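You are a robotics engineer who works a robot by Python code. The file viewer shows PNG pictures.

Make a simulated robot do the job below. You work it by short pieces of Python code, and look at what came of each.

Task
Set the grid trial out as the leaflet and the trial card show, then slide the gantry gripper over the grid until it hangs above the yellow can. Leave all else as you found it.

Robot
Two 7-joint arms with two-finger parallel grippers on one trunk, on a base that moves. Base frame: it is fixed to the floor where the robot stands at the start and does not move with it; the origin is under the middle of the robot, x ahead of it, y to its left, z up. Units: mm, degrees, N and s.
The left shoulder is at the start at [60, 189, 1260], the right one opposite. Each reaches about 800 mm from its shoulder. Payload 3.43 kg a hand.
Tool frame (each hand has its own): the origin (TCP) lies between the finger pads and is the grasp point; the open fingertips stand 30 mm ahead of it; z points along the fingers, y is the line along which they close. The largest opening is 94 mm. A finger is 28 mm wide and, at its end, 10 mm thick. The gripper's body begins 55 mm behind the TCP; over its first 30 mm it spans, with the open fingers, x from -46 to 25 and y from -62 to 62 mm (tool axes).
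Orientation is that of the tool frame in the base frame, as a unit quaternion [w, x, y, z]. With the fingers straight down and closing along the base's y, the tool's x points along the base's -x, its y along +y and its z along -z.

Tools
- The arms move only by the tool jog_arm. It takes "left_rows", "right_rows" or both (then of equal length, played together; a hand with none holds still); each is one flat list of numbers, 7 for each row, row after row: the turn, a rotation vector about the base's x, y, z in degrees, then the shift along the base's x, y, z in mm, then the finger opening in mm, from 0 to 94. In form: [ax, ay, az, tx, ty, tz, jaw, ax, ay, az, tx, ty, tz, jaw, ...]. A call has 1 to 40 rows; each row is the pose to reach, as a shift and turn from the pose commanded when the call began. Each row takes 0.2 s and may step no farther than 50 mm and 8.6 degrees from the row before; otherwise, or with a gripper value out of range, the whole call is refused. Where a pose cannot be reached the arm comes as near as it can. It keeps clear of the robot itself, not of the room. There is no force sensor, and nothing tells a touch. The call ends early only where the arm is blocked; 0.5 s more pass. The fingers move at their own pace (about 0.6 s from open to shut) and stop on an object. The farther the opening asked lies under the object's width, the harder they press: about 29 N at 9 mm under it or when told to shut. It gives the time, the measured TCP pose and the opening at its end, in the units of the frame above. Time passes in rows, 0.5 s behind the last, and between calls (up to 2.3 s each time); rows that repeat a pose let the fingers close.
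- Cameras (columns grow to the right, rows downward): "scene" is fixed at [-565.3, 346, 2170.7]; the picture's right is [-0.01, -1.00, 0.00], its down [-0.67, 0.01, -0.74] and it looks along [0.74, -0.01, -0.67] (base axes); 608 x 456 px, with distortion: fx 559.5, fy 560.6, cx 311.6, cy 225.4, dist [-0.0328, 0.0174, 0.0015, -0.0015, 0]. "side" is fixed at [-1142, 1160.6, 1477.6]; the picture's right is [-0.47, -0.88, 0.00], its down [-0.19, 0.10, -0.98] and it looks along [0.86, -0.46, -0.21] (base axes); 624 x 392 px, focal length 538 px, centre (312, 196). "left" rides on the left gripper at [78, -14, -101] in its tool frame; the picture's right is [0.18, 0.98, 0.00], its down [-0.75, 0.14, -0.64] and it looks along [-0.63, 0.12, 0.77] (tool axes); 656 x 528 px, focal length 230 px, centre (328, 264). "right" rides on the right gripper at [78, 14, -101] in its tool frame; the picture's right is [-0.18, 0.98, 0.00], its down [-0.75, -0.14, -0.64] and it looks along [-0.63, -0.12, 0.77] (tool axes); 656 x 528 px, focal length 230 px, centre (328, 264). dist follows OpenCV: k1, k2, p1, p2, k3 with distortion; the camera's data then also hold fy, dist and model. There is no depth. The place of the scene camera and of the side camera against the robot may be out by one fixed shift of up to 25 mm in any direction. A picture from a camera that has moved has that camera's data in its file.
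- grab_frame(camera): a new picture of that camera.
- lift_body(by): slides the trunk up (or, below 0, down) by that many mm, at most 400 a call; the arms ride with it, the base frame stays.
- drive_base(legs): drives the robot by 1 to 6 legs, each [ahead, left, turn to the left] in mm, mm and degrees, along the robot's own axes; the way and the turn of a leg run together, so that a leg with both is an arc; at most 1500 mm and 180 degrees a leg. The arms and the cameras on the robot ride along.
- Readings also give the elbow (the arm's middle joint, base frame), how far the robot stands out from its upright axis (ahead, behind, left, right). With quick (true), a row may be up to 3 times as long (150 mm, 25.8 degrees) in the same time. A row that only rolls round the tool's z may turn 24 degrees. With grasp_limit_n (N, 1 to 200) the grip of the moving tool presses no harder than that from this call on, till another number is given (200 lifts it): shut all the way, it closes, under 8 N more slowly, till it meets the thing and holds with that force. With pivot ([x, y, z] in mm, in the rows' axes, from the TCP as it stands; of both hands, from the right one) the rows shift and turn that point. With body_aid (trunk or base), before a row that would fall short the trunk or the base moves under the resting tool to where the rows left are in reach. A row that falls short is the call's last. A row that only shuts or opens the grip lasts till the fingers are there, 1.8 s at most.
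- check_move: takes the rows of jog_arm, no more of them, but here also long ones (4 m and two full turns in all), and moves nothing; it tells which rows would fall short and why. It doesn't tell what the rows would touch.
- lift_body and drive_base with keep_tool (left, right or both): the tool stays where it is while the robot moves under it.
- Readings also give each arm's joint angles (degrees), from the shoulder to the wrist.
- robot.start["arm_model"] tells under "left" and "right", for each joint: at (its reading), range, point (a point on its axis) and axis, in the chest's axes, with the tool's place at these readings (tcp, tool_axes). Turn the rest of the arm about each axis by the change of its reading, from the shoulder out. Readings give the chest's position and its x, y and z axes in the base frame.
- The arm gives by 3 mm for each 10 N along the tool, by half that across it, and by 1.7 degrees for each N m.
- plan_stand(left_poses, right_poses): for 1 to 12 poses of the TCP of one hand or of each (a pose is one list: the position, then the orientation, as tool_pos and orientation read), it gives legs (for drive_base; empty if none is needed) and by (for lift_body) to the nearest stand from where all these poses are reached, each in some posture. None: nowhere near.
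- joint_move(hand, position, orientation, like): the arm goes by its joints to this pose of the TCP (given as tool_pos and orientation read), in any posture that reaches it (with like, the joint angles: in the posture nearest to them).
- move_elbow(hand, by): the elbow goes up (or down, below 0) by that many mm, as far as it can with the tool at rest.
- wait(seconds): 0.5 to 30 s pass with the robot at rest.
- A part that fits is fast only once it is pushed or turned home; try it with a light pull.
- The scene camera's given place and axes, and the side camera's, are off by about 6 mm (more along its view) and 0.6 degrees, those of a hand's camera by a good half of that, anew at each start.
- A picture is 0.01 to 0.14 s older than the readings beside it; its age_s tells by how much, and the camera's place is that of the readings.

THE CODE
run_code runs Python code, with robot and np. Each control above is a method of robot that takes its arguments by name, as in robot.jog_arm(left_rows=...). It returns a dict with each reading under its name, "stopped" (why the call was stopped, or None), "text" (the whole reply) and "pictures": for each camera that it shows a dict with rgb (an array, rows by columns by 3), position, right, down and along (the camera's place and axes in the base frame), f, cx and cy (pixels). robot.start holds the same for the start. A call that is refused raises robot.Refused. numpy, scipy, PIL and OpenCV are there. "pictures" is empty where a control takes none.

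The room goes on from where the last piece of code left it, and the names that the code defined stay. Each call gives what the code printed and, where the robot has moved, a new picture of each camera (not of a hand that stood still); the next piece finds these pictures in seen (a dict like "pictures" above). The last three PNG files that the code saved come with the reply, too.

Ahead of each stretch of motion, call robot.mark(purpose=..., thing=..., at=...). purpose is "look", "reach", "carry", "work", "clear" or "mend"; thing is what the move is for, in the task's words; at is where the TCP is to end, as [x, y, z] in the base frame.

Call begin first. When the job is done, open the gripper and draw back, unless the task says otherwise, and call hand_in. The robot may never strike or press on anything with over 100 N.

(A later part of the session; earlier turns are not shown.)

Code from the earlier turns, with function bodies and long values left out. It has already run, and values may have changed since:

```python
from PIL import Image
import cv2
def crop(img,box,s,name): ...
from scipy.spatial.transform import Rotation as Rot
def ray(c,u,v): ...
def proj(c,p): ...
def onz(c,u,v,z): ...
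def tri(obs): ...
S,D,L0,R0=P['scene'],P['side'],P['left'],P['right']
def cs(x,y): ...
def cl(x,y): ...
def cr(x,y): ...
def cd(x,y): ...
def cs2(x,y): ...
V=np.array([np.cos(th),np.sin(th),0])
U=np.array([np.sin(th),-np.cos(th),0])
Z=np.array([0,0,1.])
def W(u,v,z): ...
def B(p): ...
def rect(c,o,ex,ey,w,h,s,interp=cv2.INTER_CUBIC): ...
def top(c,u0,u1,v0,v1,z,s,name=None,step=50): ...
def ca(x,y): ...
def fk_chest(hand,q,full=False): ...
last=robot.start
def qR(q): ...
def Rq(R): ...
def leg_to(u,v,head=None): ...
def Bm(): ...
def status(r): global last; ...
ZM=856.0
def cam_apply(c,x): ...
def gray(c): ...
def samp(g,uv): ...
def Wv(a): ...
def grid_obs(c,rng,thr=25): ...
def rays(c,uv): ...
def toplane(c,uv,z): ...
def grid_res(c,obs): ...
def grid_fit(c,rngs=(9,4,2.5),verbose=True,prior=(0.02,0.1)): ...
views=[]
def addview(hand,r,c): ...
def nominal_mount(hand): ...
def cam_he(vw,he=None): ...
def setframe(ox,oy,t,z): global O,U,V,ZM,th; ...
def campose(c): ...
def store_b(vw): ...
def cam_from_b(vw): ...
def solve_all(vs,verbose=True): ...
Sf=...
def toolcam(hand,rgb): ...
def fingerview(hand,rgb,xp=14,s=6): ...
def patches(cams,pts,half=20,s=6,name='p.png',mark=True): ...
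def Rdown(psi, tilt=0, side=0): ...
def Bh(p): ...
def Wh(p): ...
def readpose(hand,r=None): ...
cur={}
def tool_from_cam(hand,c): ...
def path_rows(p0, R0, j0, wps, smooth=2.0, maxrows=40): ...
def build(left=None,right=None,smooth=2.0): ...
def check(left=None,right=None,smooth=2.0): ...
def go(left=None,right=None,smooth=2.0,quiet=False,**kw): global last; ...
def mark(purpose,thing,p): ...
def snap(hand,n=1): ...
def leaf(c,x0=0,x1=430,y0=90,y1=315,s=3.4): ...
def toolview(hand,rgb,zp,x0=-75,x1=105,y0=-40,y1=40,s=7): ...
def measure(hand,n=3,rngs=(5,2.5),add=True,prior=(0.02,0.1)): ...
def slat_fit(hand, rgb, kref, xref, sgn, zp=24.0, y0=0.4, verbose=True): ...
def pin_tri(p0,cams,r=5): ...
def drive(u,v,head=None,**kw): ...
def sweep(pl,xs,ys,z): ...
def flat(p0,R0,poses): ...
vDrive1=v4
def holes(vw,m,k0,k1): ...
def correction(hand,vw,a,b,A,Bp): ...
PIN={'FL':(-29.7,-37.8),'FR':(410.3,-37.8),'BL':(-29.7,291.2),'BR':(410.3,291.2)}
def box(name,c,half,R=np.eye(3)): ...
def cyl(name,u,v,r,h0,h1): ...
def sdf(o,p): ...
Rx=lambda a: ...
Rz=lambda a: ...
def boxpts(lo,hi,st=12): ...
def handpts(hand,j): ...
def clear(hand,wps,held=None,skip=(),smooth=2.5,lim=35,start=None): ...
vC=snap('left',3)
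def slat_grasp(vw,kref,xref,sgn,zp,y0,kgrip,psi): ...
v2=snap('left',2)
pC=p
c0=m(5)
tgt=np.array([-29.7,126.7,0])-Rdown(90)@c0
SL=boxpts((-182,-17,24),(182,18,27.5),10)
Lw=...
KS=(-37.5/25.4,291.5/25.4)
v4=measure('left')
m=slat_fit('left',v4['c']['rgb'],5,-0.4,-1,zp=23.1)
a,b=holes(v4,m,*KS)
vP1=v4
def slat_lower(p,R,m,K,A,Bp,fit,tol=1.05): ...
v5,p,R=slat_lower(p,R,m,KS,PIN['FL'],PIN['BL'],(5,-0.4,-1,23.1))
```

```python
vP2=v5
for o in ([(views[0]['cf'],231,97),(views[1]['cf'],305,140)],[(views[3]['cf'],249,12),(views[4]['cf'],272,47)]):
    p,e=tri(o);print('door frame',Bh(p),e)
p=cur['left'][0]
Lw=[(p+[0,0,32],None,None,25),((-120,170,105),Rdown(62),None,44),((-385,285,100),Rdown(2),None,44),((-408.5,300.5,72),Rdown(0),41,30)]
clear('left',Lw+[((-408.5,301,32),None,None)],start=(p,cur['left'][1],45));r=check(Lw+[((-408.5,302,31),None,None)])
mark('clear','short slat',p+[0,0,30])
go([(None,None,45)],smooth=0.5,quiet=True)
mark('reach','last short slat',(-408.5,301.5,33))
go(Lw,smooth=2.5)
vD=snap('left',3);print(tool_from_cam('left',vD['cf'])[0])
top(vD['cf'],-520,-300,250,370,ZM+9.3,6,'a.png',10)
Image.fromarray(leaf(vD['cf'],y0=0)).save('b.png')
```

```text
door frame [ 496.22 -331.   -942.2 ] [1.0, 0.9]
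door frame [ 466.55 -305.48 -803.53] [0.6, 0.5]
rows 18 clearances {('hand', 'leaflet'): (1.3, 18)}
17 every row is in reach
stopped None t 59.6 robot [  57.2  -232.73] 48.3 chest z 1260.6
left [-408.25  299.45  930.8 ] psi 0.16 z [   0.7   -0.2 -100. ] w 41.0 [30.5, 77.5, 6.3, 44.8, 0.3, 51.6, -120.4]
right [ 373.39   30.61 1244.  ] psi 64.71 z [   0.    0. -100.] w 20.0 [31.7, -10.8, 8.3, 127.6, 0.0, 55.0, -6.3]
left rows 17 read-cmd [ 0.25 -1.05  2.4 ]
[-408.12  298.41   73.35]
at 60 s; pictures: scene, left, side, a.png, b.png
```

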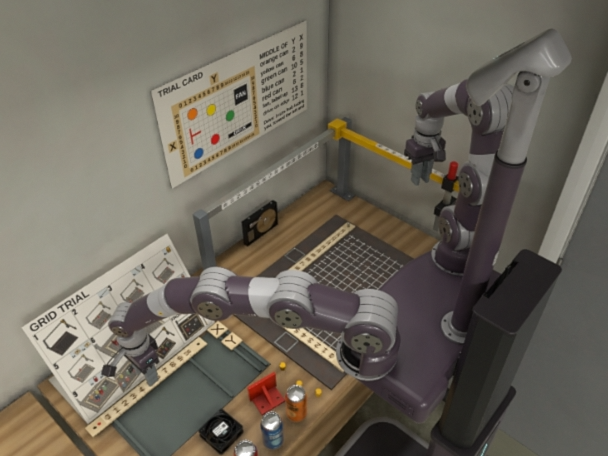

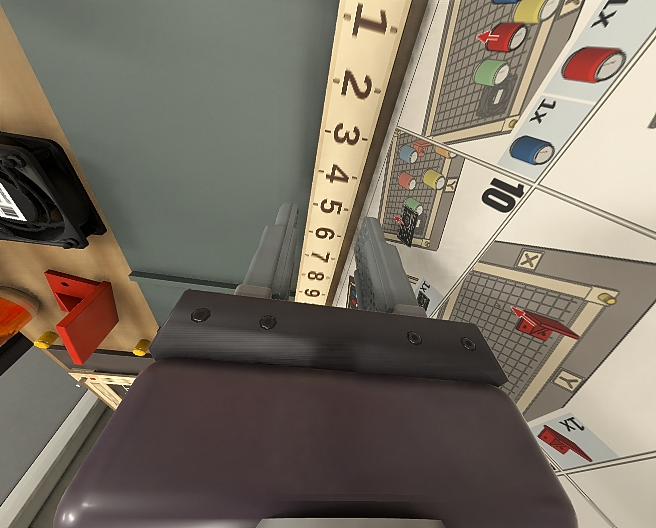

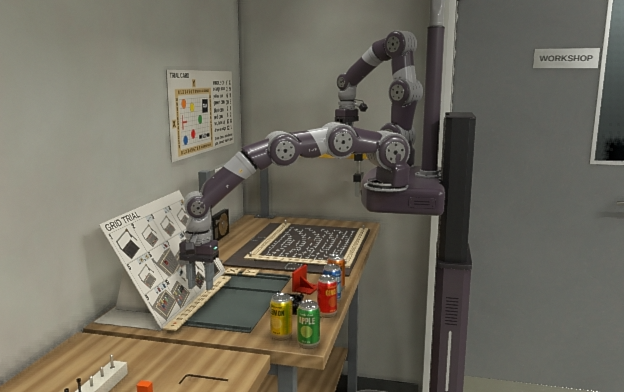

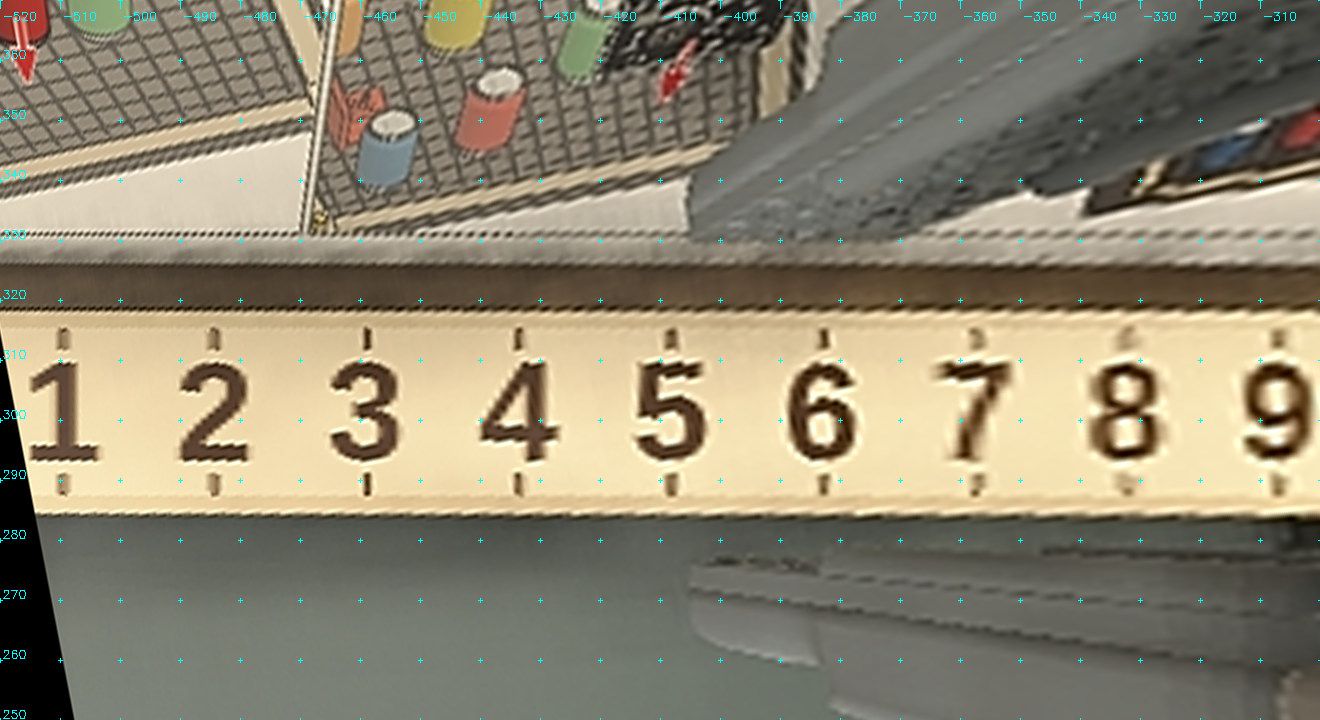

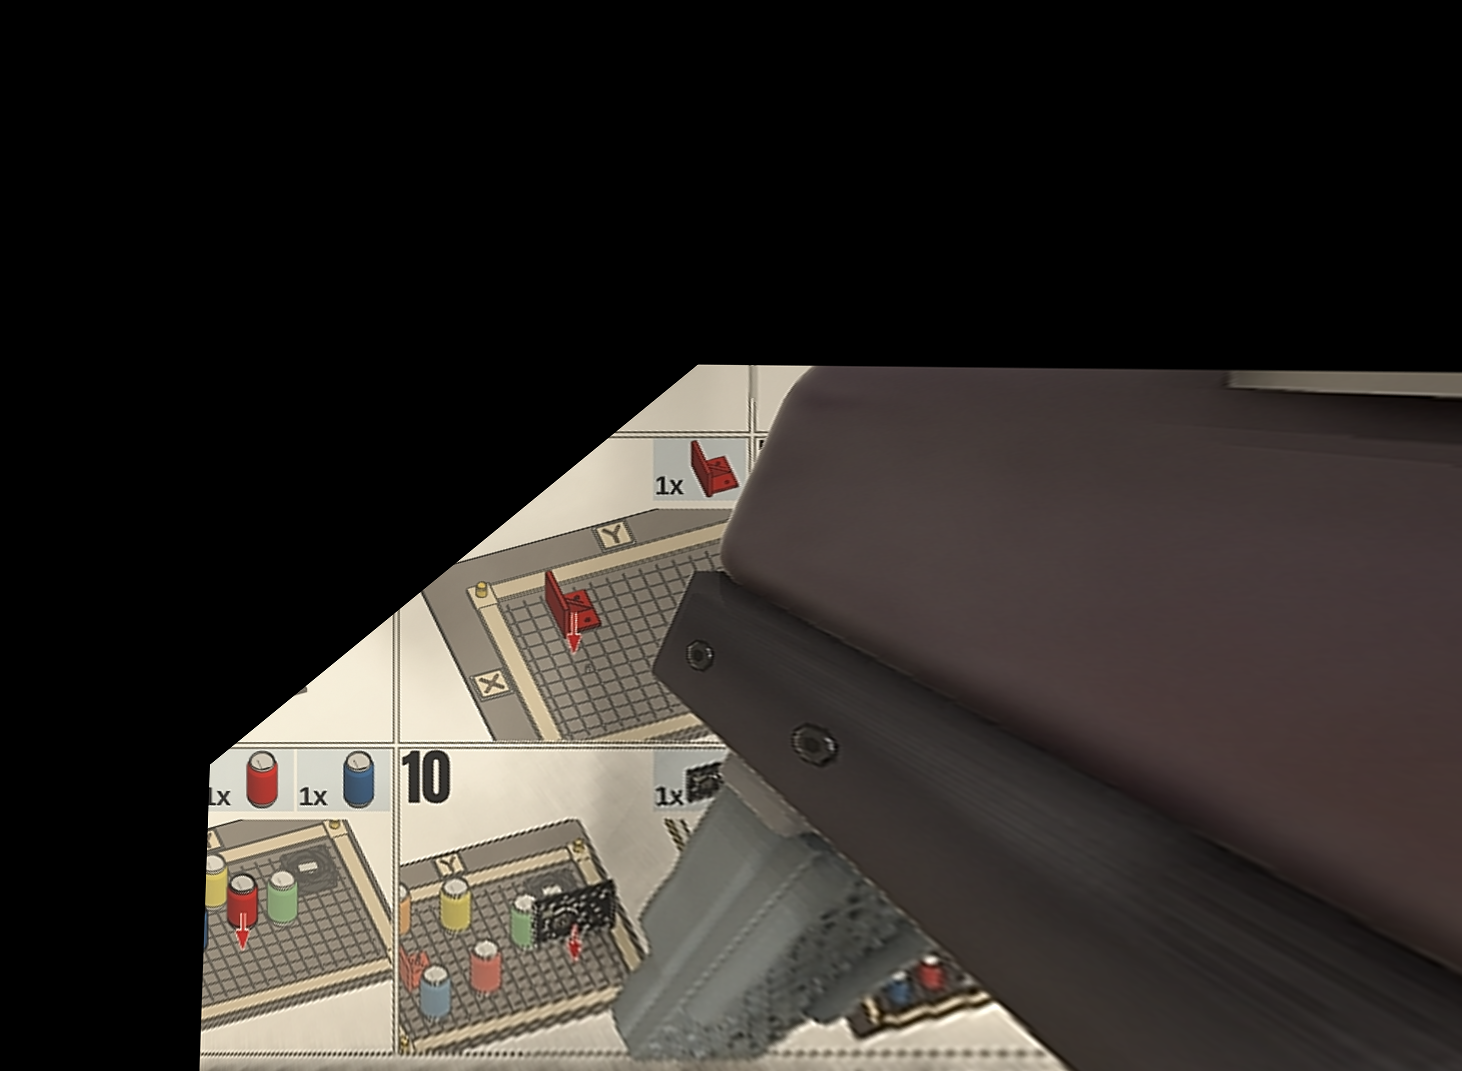

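```python
p,R=slat_grasp(vD,5,0,-1,64.5,2.8,5,0);p=p+[0,-1.2,0.9];print(p,cur['left'][0])
assert abs(p-[-408.5,301.5,31.5]).max()<3
go([(p+[0,0,16],R,41,20),(p,None,41,9)],smooth=1.5,quiet=True)
v1=snap('left',2)
go([(None,None,22)],smooth=0.5)
v2=snap('left',2);m=slat_fit('left',v2['c']['rgb'],5,0,-1,zp=24)
Image.fromarray(np.vstack([fingerview('left',v1['c']['rgb']),fingerview('left',v2['c']['rgb'])])).save('a.png')
pD=p
DU=84
c0=m(5);tgt=np.array([410.3-DU,126.7,0])-Rdown(90)@c0;tgt[2]=66;print(tgt)
Lw=[(pD+[0,-2,12],None,None,12),(pD+[15,-30,50],None,None,30),((-190,235,108),Rdown(8),None,44),((100,160,95),Rdown(62),None,44),(tgt+[-30,0,4],Rdown(88),None,40),(tgt,Rdown(90),None,25)]
Rw=[((365,45,430),Rdown(65,15),20,10)]
clear('left',Lw,SL);r=check(Lw,Rw)
clear('right',[((365+DU,45,430),Rdown(65,15),20)],start=(np.array([365,45,430.]),Rdown(65,15),20),lim=60)
```

```text
slat n 12 q [ 0.22  3.16 64.54  0.26 -0.07 12.21] rms px 0.08
rel [  0.23   3.05 -64.55] slat dir -0.09608138338015142
[-408.27  301.65   32.35] [-408.5  300.5   72. ]
stopped None t 62.2 robot [  57.2  -232.73] 48.3 chest z 1260.6
left [-409.04  300.49  890.1 ] psi 0.20 z [   0.6    0.  -100. ] w 32.8 [30.5, 85.4, 4.6, 38.7, 0.3, 51.4, -120.4]
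right [ 373.33   30.69 1244.  ] psi 64.71 z [  -0.1   -0.2 -100. ] w 20.0 [31.7, -10.8, 8.3, 127.6, 0.0, 55.0, -6.3]
left rows 2 read-cmd [-0.77 -1.16  1.35]
slat n 9 q [ 0.43  0.81 25.48 -0.02  0.22 12.24] rms px 0.15
[327.11 127.13  66.  ]
rows 23 clearances {('hand', 'leaflet'): (10.7, 1), ('held', 'leaflet'): (14.5, 1), ('held', 'bracket'): (22.2, 12)}
23 every row is in reach
rows 5 clearances {('hand', 'redknob'): (40.3, 5), ('hand', 'wallR'): (47.0, 5)}
at 62 s; pictures: scene, left, side, a.png
```

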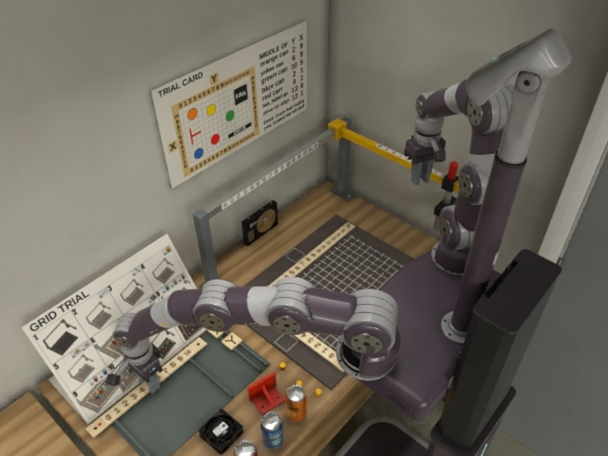

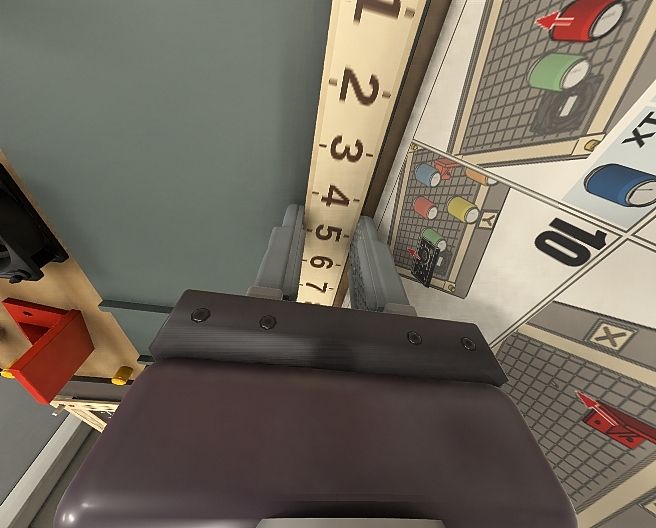

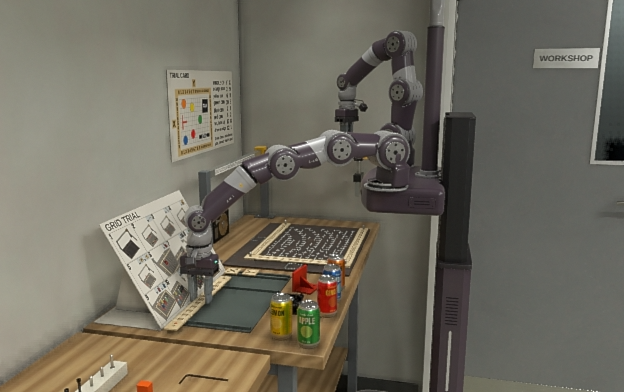

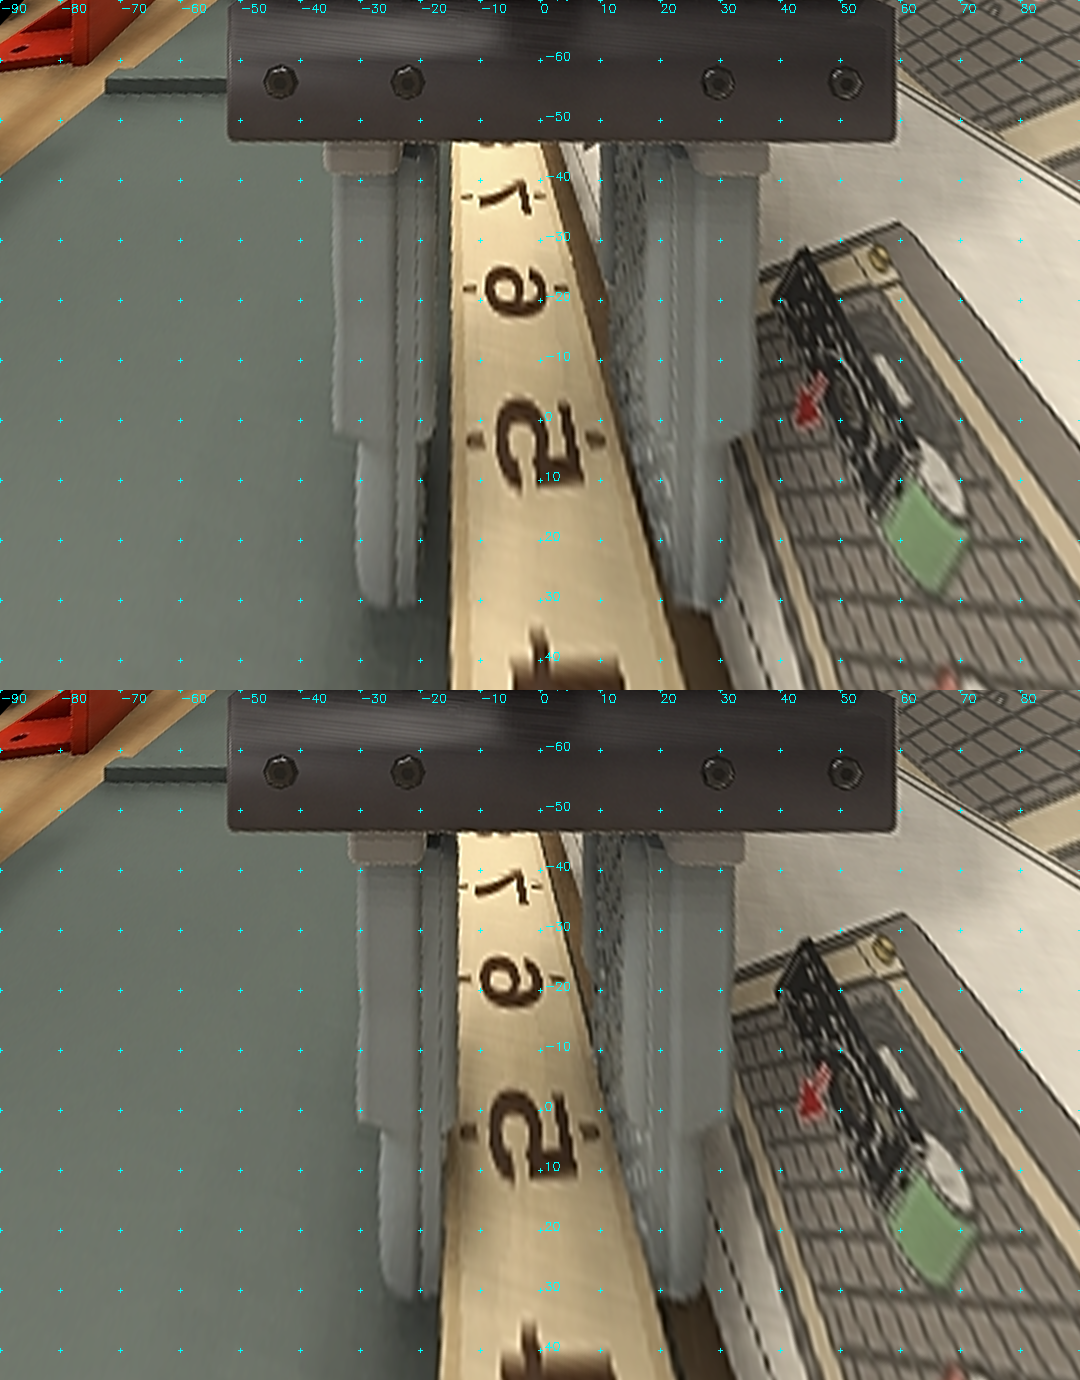

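```python
mark('carry','last short slat',(411,127,35))
go(Lw,Rw,smooth=2.5)
assert last['left_width']>31 and not last['stopped']
drive(57+DU,-233)
v4=measure('left',rngs=(6,3,2.5));m=slat_fit('left',v4['c']['rgb'],5,0.4,-1,zp=25.5)
a,b=holes(v4,m,*KS);p,R=correction('left',v4,a,b,PIN['FR'],PIN['BR'])
r=check([(np.r_[p[:2],33],R,None)])
```

```text
stopped None t 68.0 robot [  57.2  -232.73] 48.3 chest z 1259.9
left [327.11 126.01 923.8 ] psi 90.20 z [  -0.     0.4 -100. ] w 32.8 [-56.7, 76.3, 8.8, 44.9, -0.2, 49.7, 56.9]
right [ 365.88   44.53 1285.4 ] psi 65.02 z [ 10.4  22.9 -96.8] w 20.0 [28.8, -18.9, 2.9, 132.3, 1.5, 49.1, -4.7]
left rows 23 read-cmd [ 0.   -1.13  1.4 ]
right rows 23 read-cmd [ 0.88 -0.47 -1.  ]
stopped None t 69.5 robot [ 143.2  -238.58] 48.5 chest z 1260.9
left [412.51 127.77 921.6 ] psi 90.20 z [  -0.4    0.6 -100. ] w 32.8 [-56.7, 76.5, 8.7, 44.7, -0.3, 49.9, 57.0]
right [ 450.55   46.05 1284.7 ] psi 64.98 z [ 10.   23.  -96.8] w 20.0 [29.0, -18.9, 2.8, 132.3, 1.6, 49.1, -4.9]
n 589 mad 0.06 dB [-1.69  0.46 -0.14] rotB [ 0.04 -0.06  0.07]
vision TCP [410.25 128.37  66.12] vis-cmd [-1.48 -0.04  0.3 ] rot vis-cmd [0.3  0.15 0.19] rot vis-read [-0.05 -0.07 -0.01]
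slat n 7 q [ 0.36  0.73 25.53  0.    0.36 12.23] rms px 0.14
holes [410.   -36.36  40.74] [408.92 292.64  40.42] -> yaw -0.19 shift [ 0.84 -1.44  0.  ]
3 every row is in reach
at 70 s; pictures: scene, right, left, side
```

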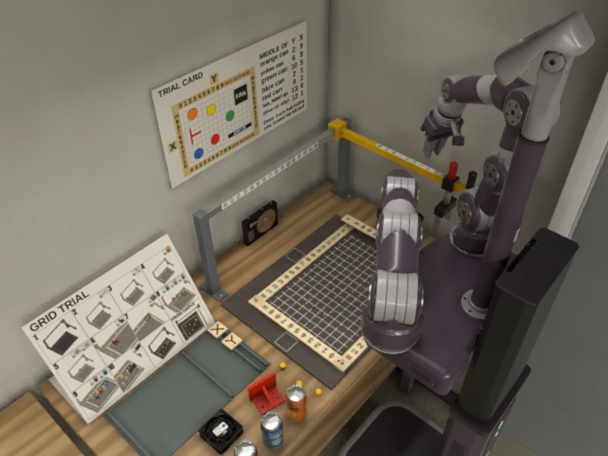

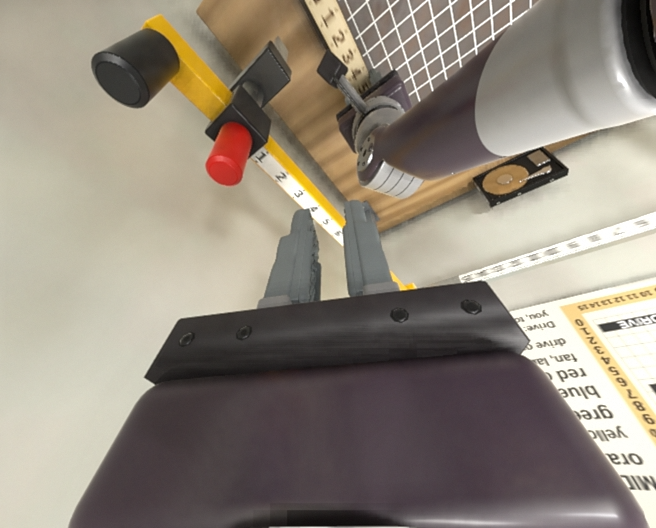

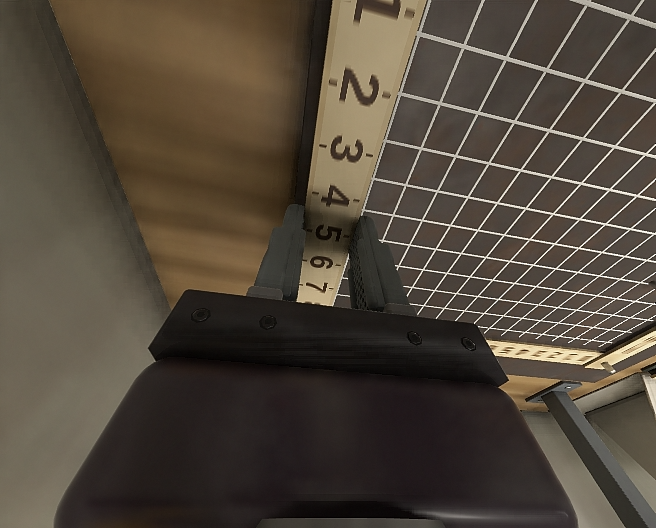

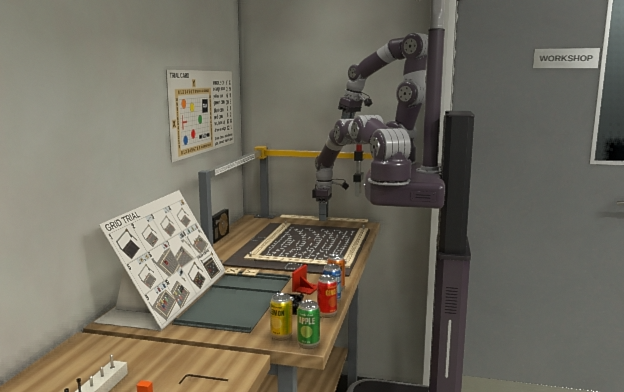

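```python
def slat_lower(p,R,m,K,A,Bp,fit,drop,hfin,tol=1.05):
    R=Rot.from_rotvec(0.6*Rot.from_matrix(R@cur['left'][1].T).as_rotvec()).as_matrix()@cur['left'][1]
    go([(p-[0,0,drop],R,None,7)],smooth=0.5,quiet=True)
    v5=measure('left');a,b=holes(v5,m,*K);p,R=correction('left',v5,a,b,A,Bp)
    if max(np.linalg.norm(a[:2]-A),np.linalg.norm(b[:2]-Bp))<tol:
        p0=cur['left'][0];p=(p+p0)/2
        go([(p-[0,0,7],None,None,4),(np.r_[p[:2],p0[2]-(v5['tp'][2]-hfin)],None,None,6)],smooth=0.5)
        v5=measure('left');m=slat_fit('left',v5['c']['rgb'],*fit);print(holes(v5,m,*K))
    sc=snap('scene',4);hh=v5['tp'][2]-fit[-1]
    patches([sc],[(*A,hh),(*Bp,hh)],half=30,s=7,name='a.png')
    return v5,p,R
v5,p,R=slat_lower(p,R,m,KS,PIN['FR'],PIN['BR'],(5,0.4,-1,25.5),12,35.4)
```

```text
n 546 mad 0.06 dB [-0.23 -0.05 -1.25] rotB [-0.03  0.01  0.06]
vision TCP [409.44 126.72  54.26] vis-cmd [-3.14 -0.25  0.45] rot vis-cmd [0.3  0.01 0.32] rot vis-read [0.04 0.   0.01]
holes [409.3  -38.02  28.92] [408.11 290.98  28.54] -> yaw -0.21 shift [1.6  0.21 0.  ]
at 71 s; pictures: scene, left, side, a.png
```

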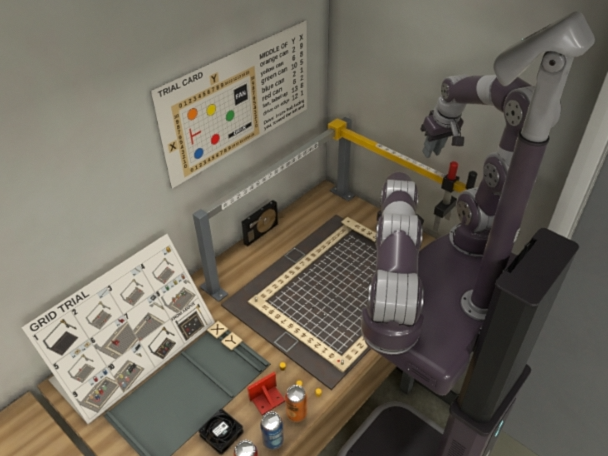

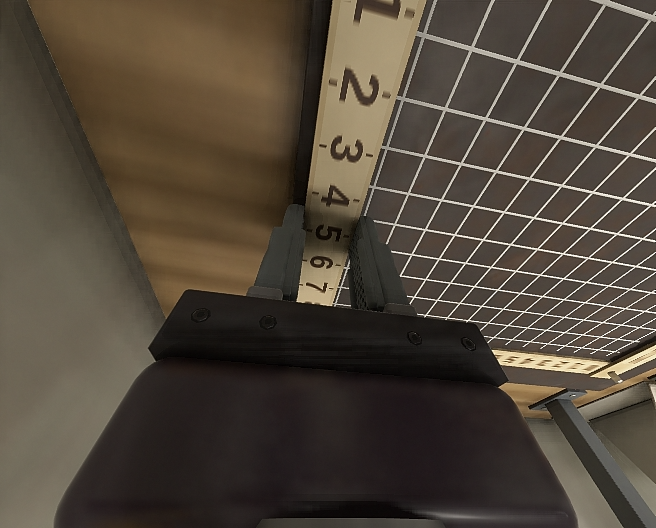

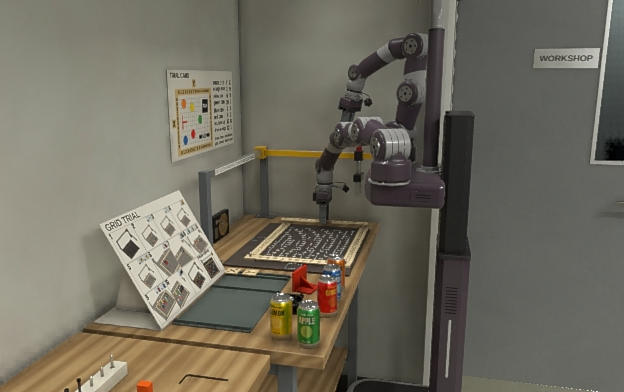

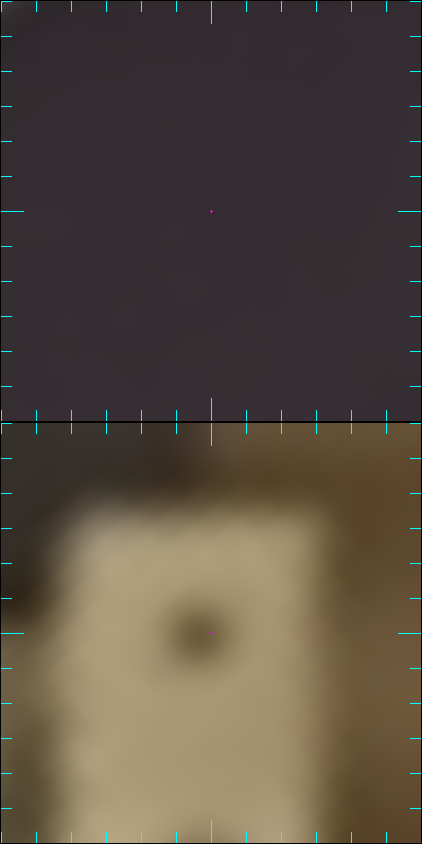

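```python
p=p+[-0.2,0,0]
v5,p,R=slat_lower(p,R,m,KS,PIN['FR'],PIN['BR'],(5,0.4,-1,25.5),1,35.4,tol=1.15)
```

```text
n 552 mad 0.06 dB [ 0.97  0.75 -1.1 ] rotB [-0.08  0.1   0.03]
vision TCP [411.21 126.51  52.89] vis-cmd [-2.76 -0.68  0.08] rot vis-cmd [0.27 0.09 0.46] rot vis-read [0.01 0.08 0.02]
holes [411.06 -38.24  27.63] [409.83 290.76  27.1 ] -> yaw -0.21 shift [-0.14  0.44  0.  ]
stopped None t 72.4 robot [ 142.99 -238.64] 48.5 chest z 1260.5
left [411.96 125.68 892.7 ] psi 90.05 z [  -0.2    0.5 -100. ] w 32.8 [-57.0, 83.2, 7.0, 39.6, -0.3, 50.0, 57.1]
right [ 447.72   43.67 1285.1 ] psi 65.00 z [ 10.3  23.  -96.8] w 20.0 [29.0, -18.9, 2.8, 132.4, 1.5, 49.1, -4.9]
left rows 5 read-cmd [-1.95 -1.72  0.99]
n 491 mad 0.06 dB [-0.05  0.48 -0.57] rotB [-0.04  0.09  0.05]
vision TCP [411.22 126.8   36.04] vis-cmd [-2.68 -0.6   0.73] rot vis-cmd [0.28 0.13 0.31] rot vis-read [-0.02  0.01  0.02]
slat n 7 q [ 0.33  0.7  25.51  0.02  0.35 12.23] rms px 0.14
(array([410.62, -37.9 ,  10.72]), array([410.31, 291.1 ,  10.34]))
at 72 s; pictures: scene, left, side, a.png
```

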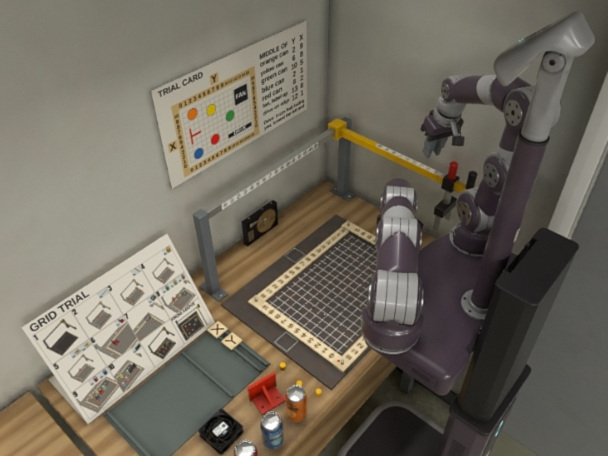

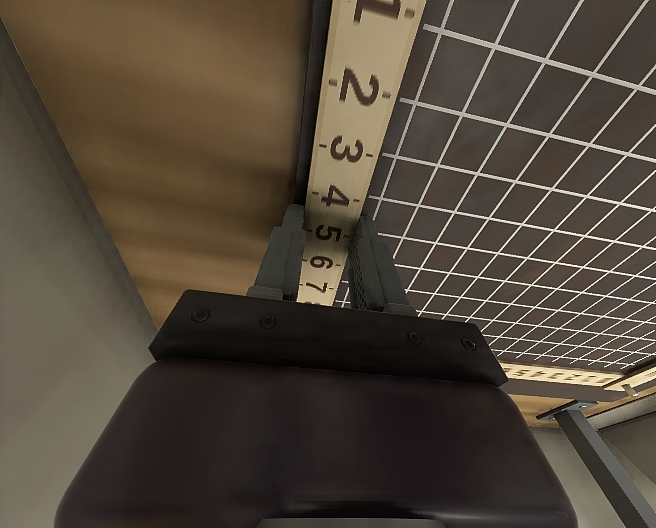

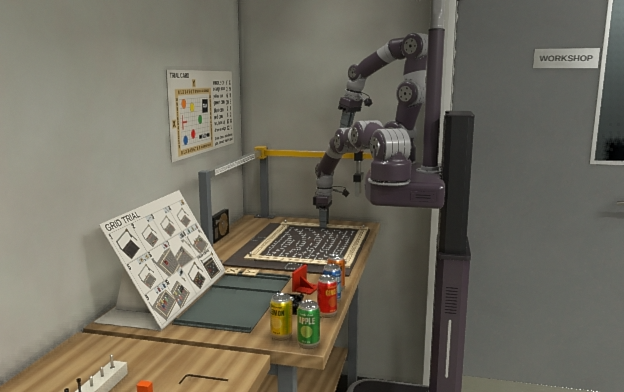

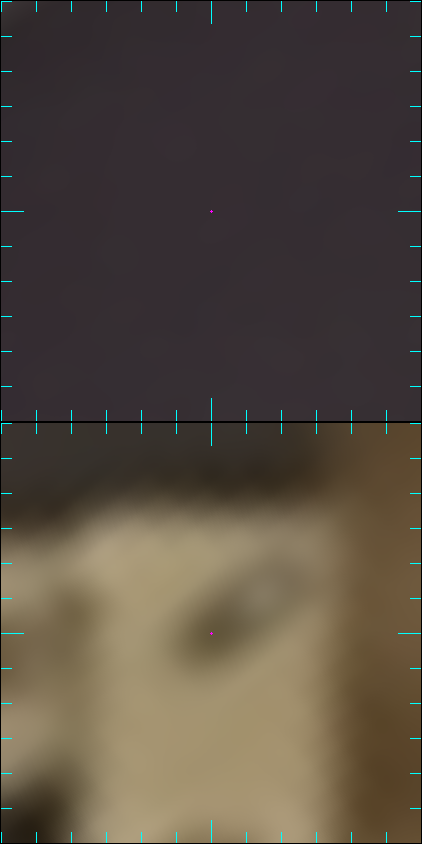

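```python
a=Image.fromarray(vP2['c']['rgb']).crop((485,160,565,225)).resize((640,520),Image.LANCZOS)
b=Image.fromarray(vP1['c']['rgb']).crop((576,0,656,65)).resize((640,520),Image.LANCZOS)
c=Image.fromarray(vP2['c']['rgb']).crop((130,150,210,215)).resize((640,520),Image.LANCZOS)
d=Image.fromarray(vDrive1['c']['rgb']).crop((0,325,80,390)).resize((640,520),Image.LANCZOS)
Image.fromarray(np.vstack([np.hstack([a,b]),np.hstack([c,d])])).save('a.png')
cams=[views[0]['cf'],views[2]['cf'],views[3]['cf'],vP1['cf'],vP2['cf']]
patches(cams,[(-138,78,12),(-149,8,12),(-135,-44,12),(-456,-6,12),(64,103,10),(64,147,10)],name='b.png',half=20,s=6)
sc=snap('scene',12);sd=snap('side',12)
Image.fromarray(np.vstack([leaf(sc['rgb'].shape and sc,200,430,20,130,6),leaf(sd,200,430,20,130,6)])).save('c.png')
```

```text
at 72 s; pictures: a.png, b.png, c.png
```

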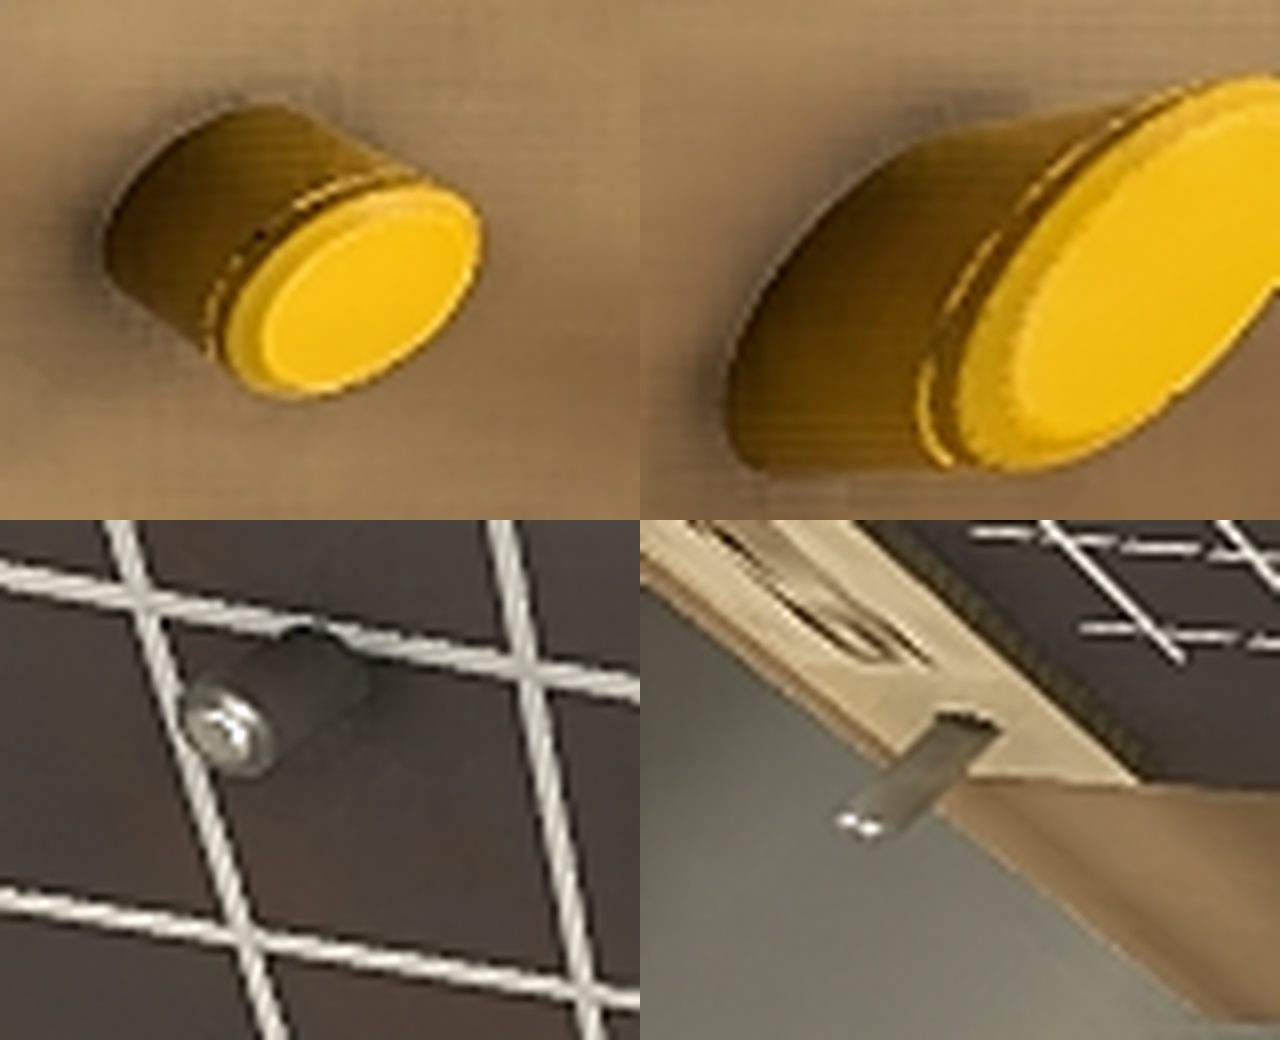

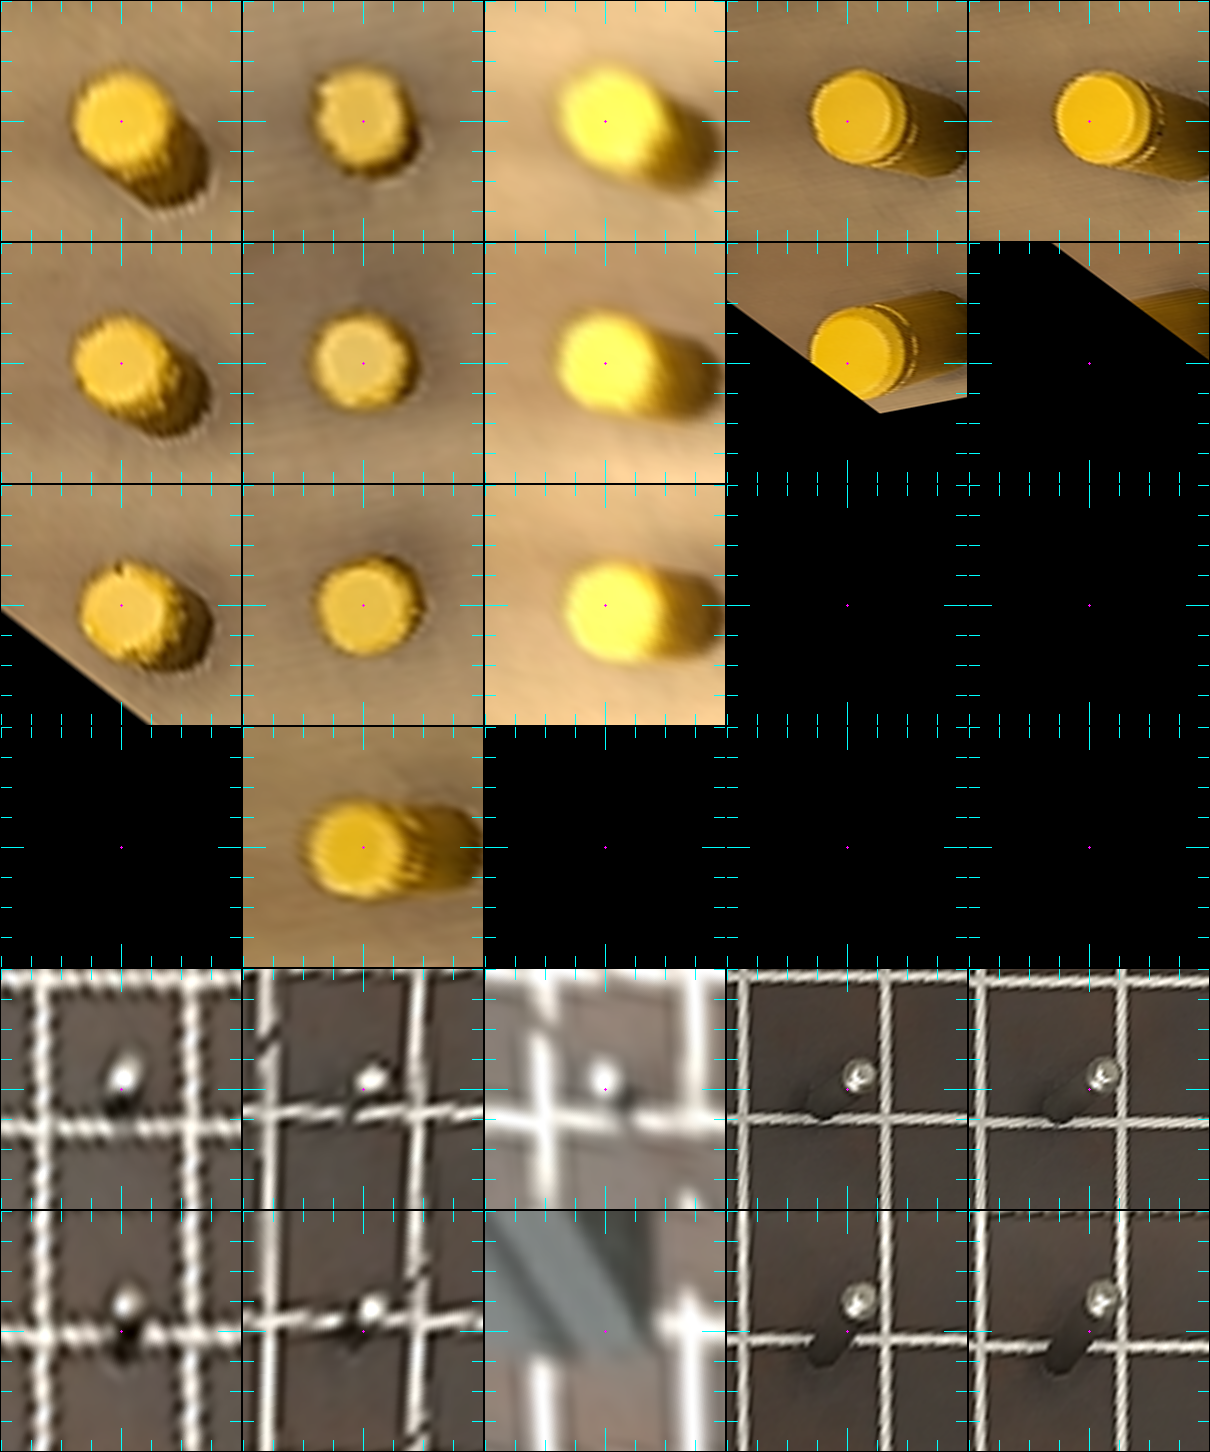

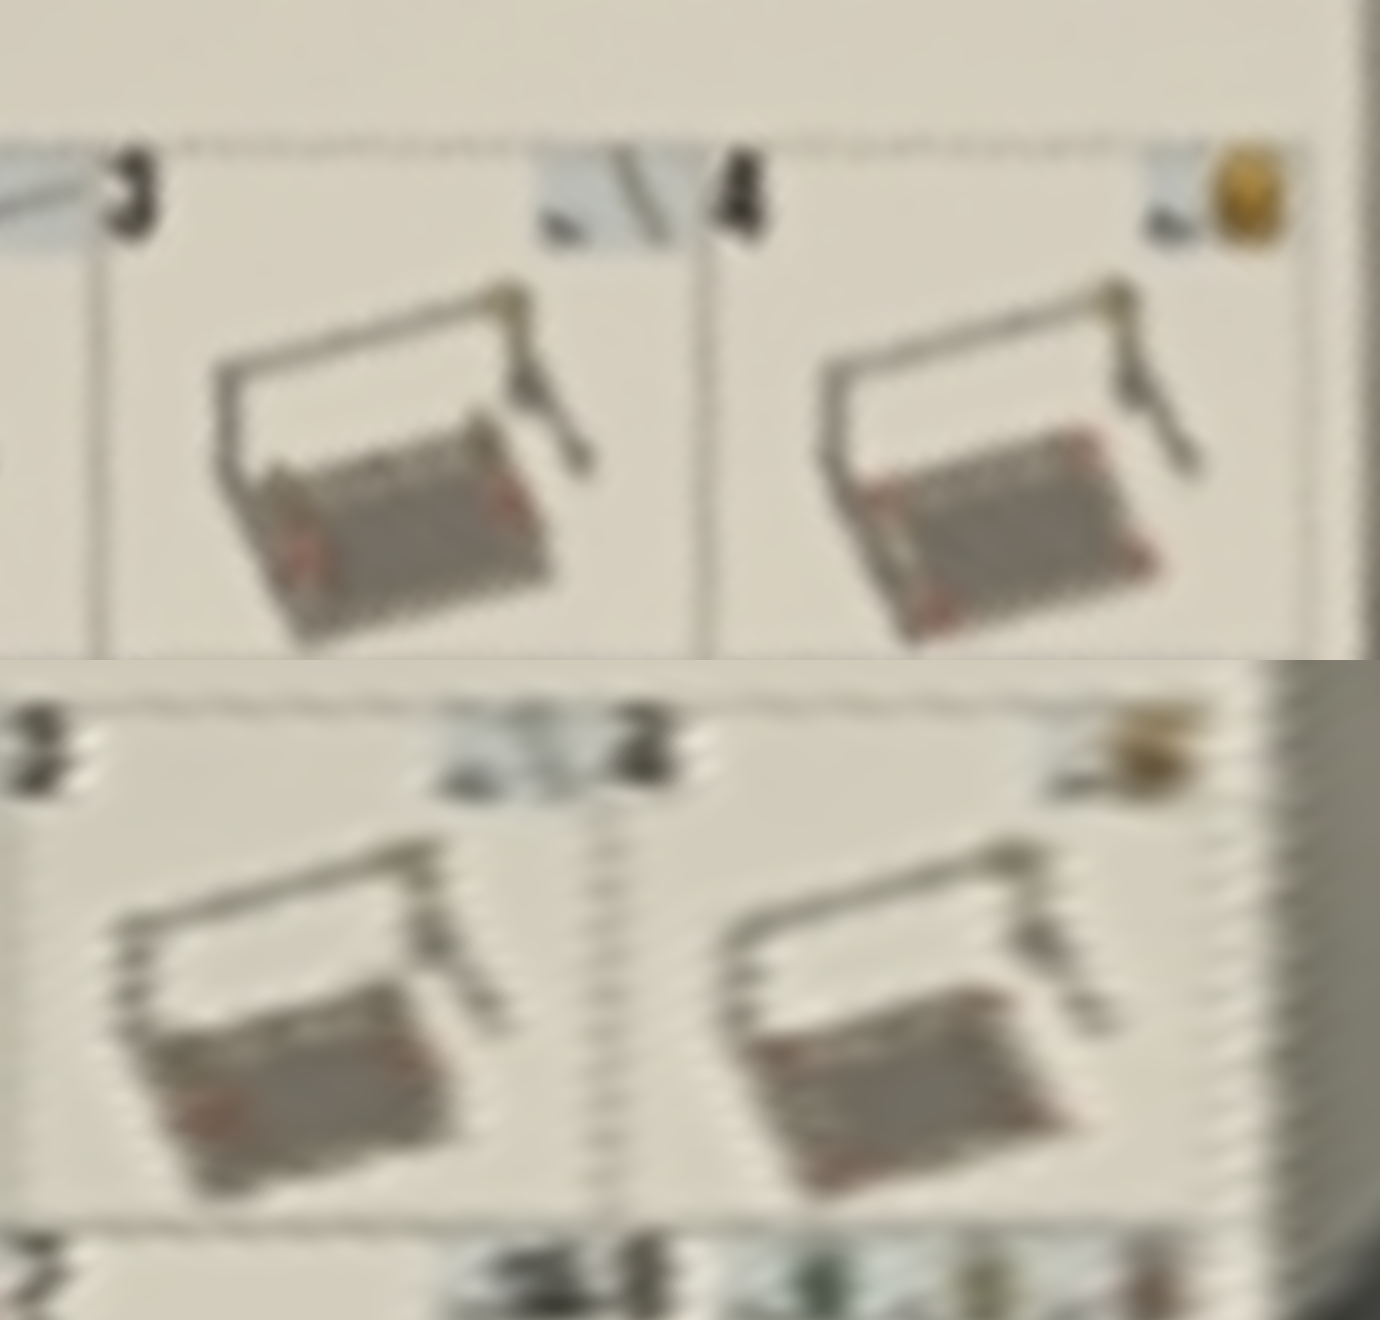

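```python
vr=snap('right',3)
vrB=None
def side_rect(c,v,u0=400,u1=580,h0=120,h1=400,s=2.4):
    im=rect(c,Wh((u0,v,h1)),U,-Z,u1-u0,h1-h0,s).copy()
    for u in range(u0,u1+1,20):
        if u%40==0:cv2.putText(im,str(u),(int((u-u0)*s),12),0,.4,(0,255,255))
        for h in range(h0,h1+1,20):cv2.drawMarker(im,(int((u-u0)*s),int((h1-h)*s)),(0,255,255),cv2.MARKER_CROSS,4,1)
    for h in range(h0,h1+1,20):cv2.putText(im,str(h),(0,int((h1-h)*s)),0,.4,(0,255,255))
    return im
def side_rect_u(c,u,v0=-100,v1=80,h0=120,h1=400,s=2.4):
    im=rect(c,Wh((u,v1,h1)),-V,-Z,v1-v0,h1-h0,s).copy()
    for v in range(v0,v1+1,20):
        if v%40==0:cv2.putText(im,str(v),(int((v1-v)*s),12),0,.4,(0,255,255))
        for h in range(h0,h1+1,20):cv2.drawMarker(im,(int((v1-v)*s),int((h1-h)*s)),(0,255,255),cv2.MARKER_CROSS,4,1)
    for h in range(h0,h1+1,20):cv2.putText(im,str(h),(0,int((h1-h)*s)),0,.4,(0,255,255))
    return im
c3=views[3]['cf']
crop(c3['rgb'],(0,140,220,340),5,'a.png')
crop(vr['c']['rgb'],(80,0,320,200),5,'b.png')
Image.fromarray(np.hstack([side_rect(Sf,0),side_rect_u(D,480),side_rect_u(c3,480)])).save('c.png')
vrG=vr
```

```text
at 72 s; pictures: a.png, b.png, c.png
```

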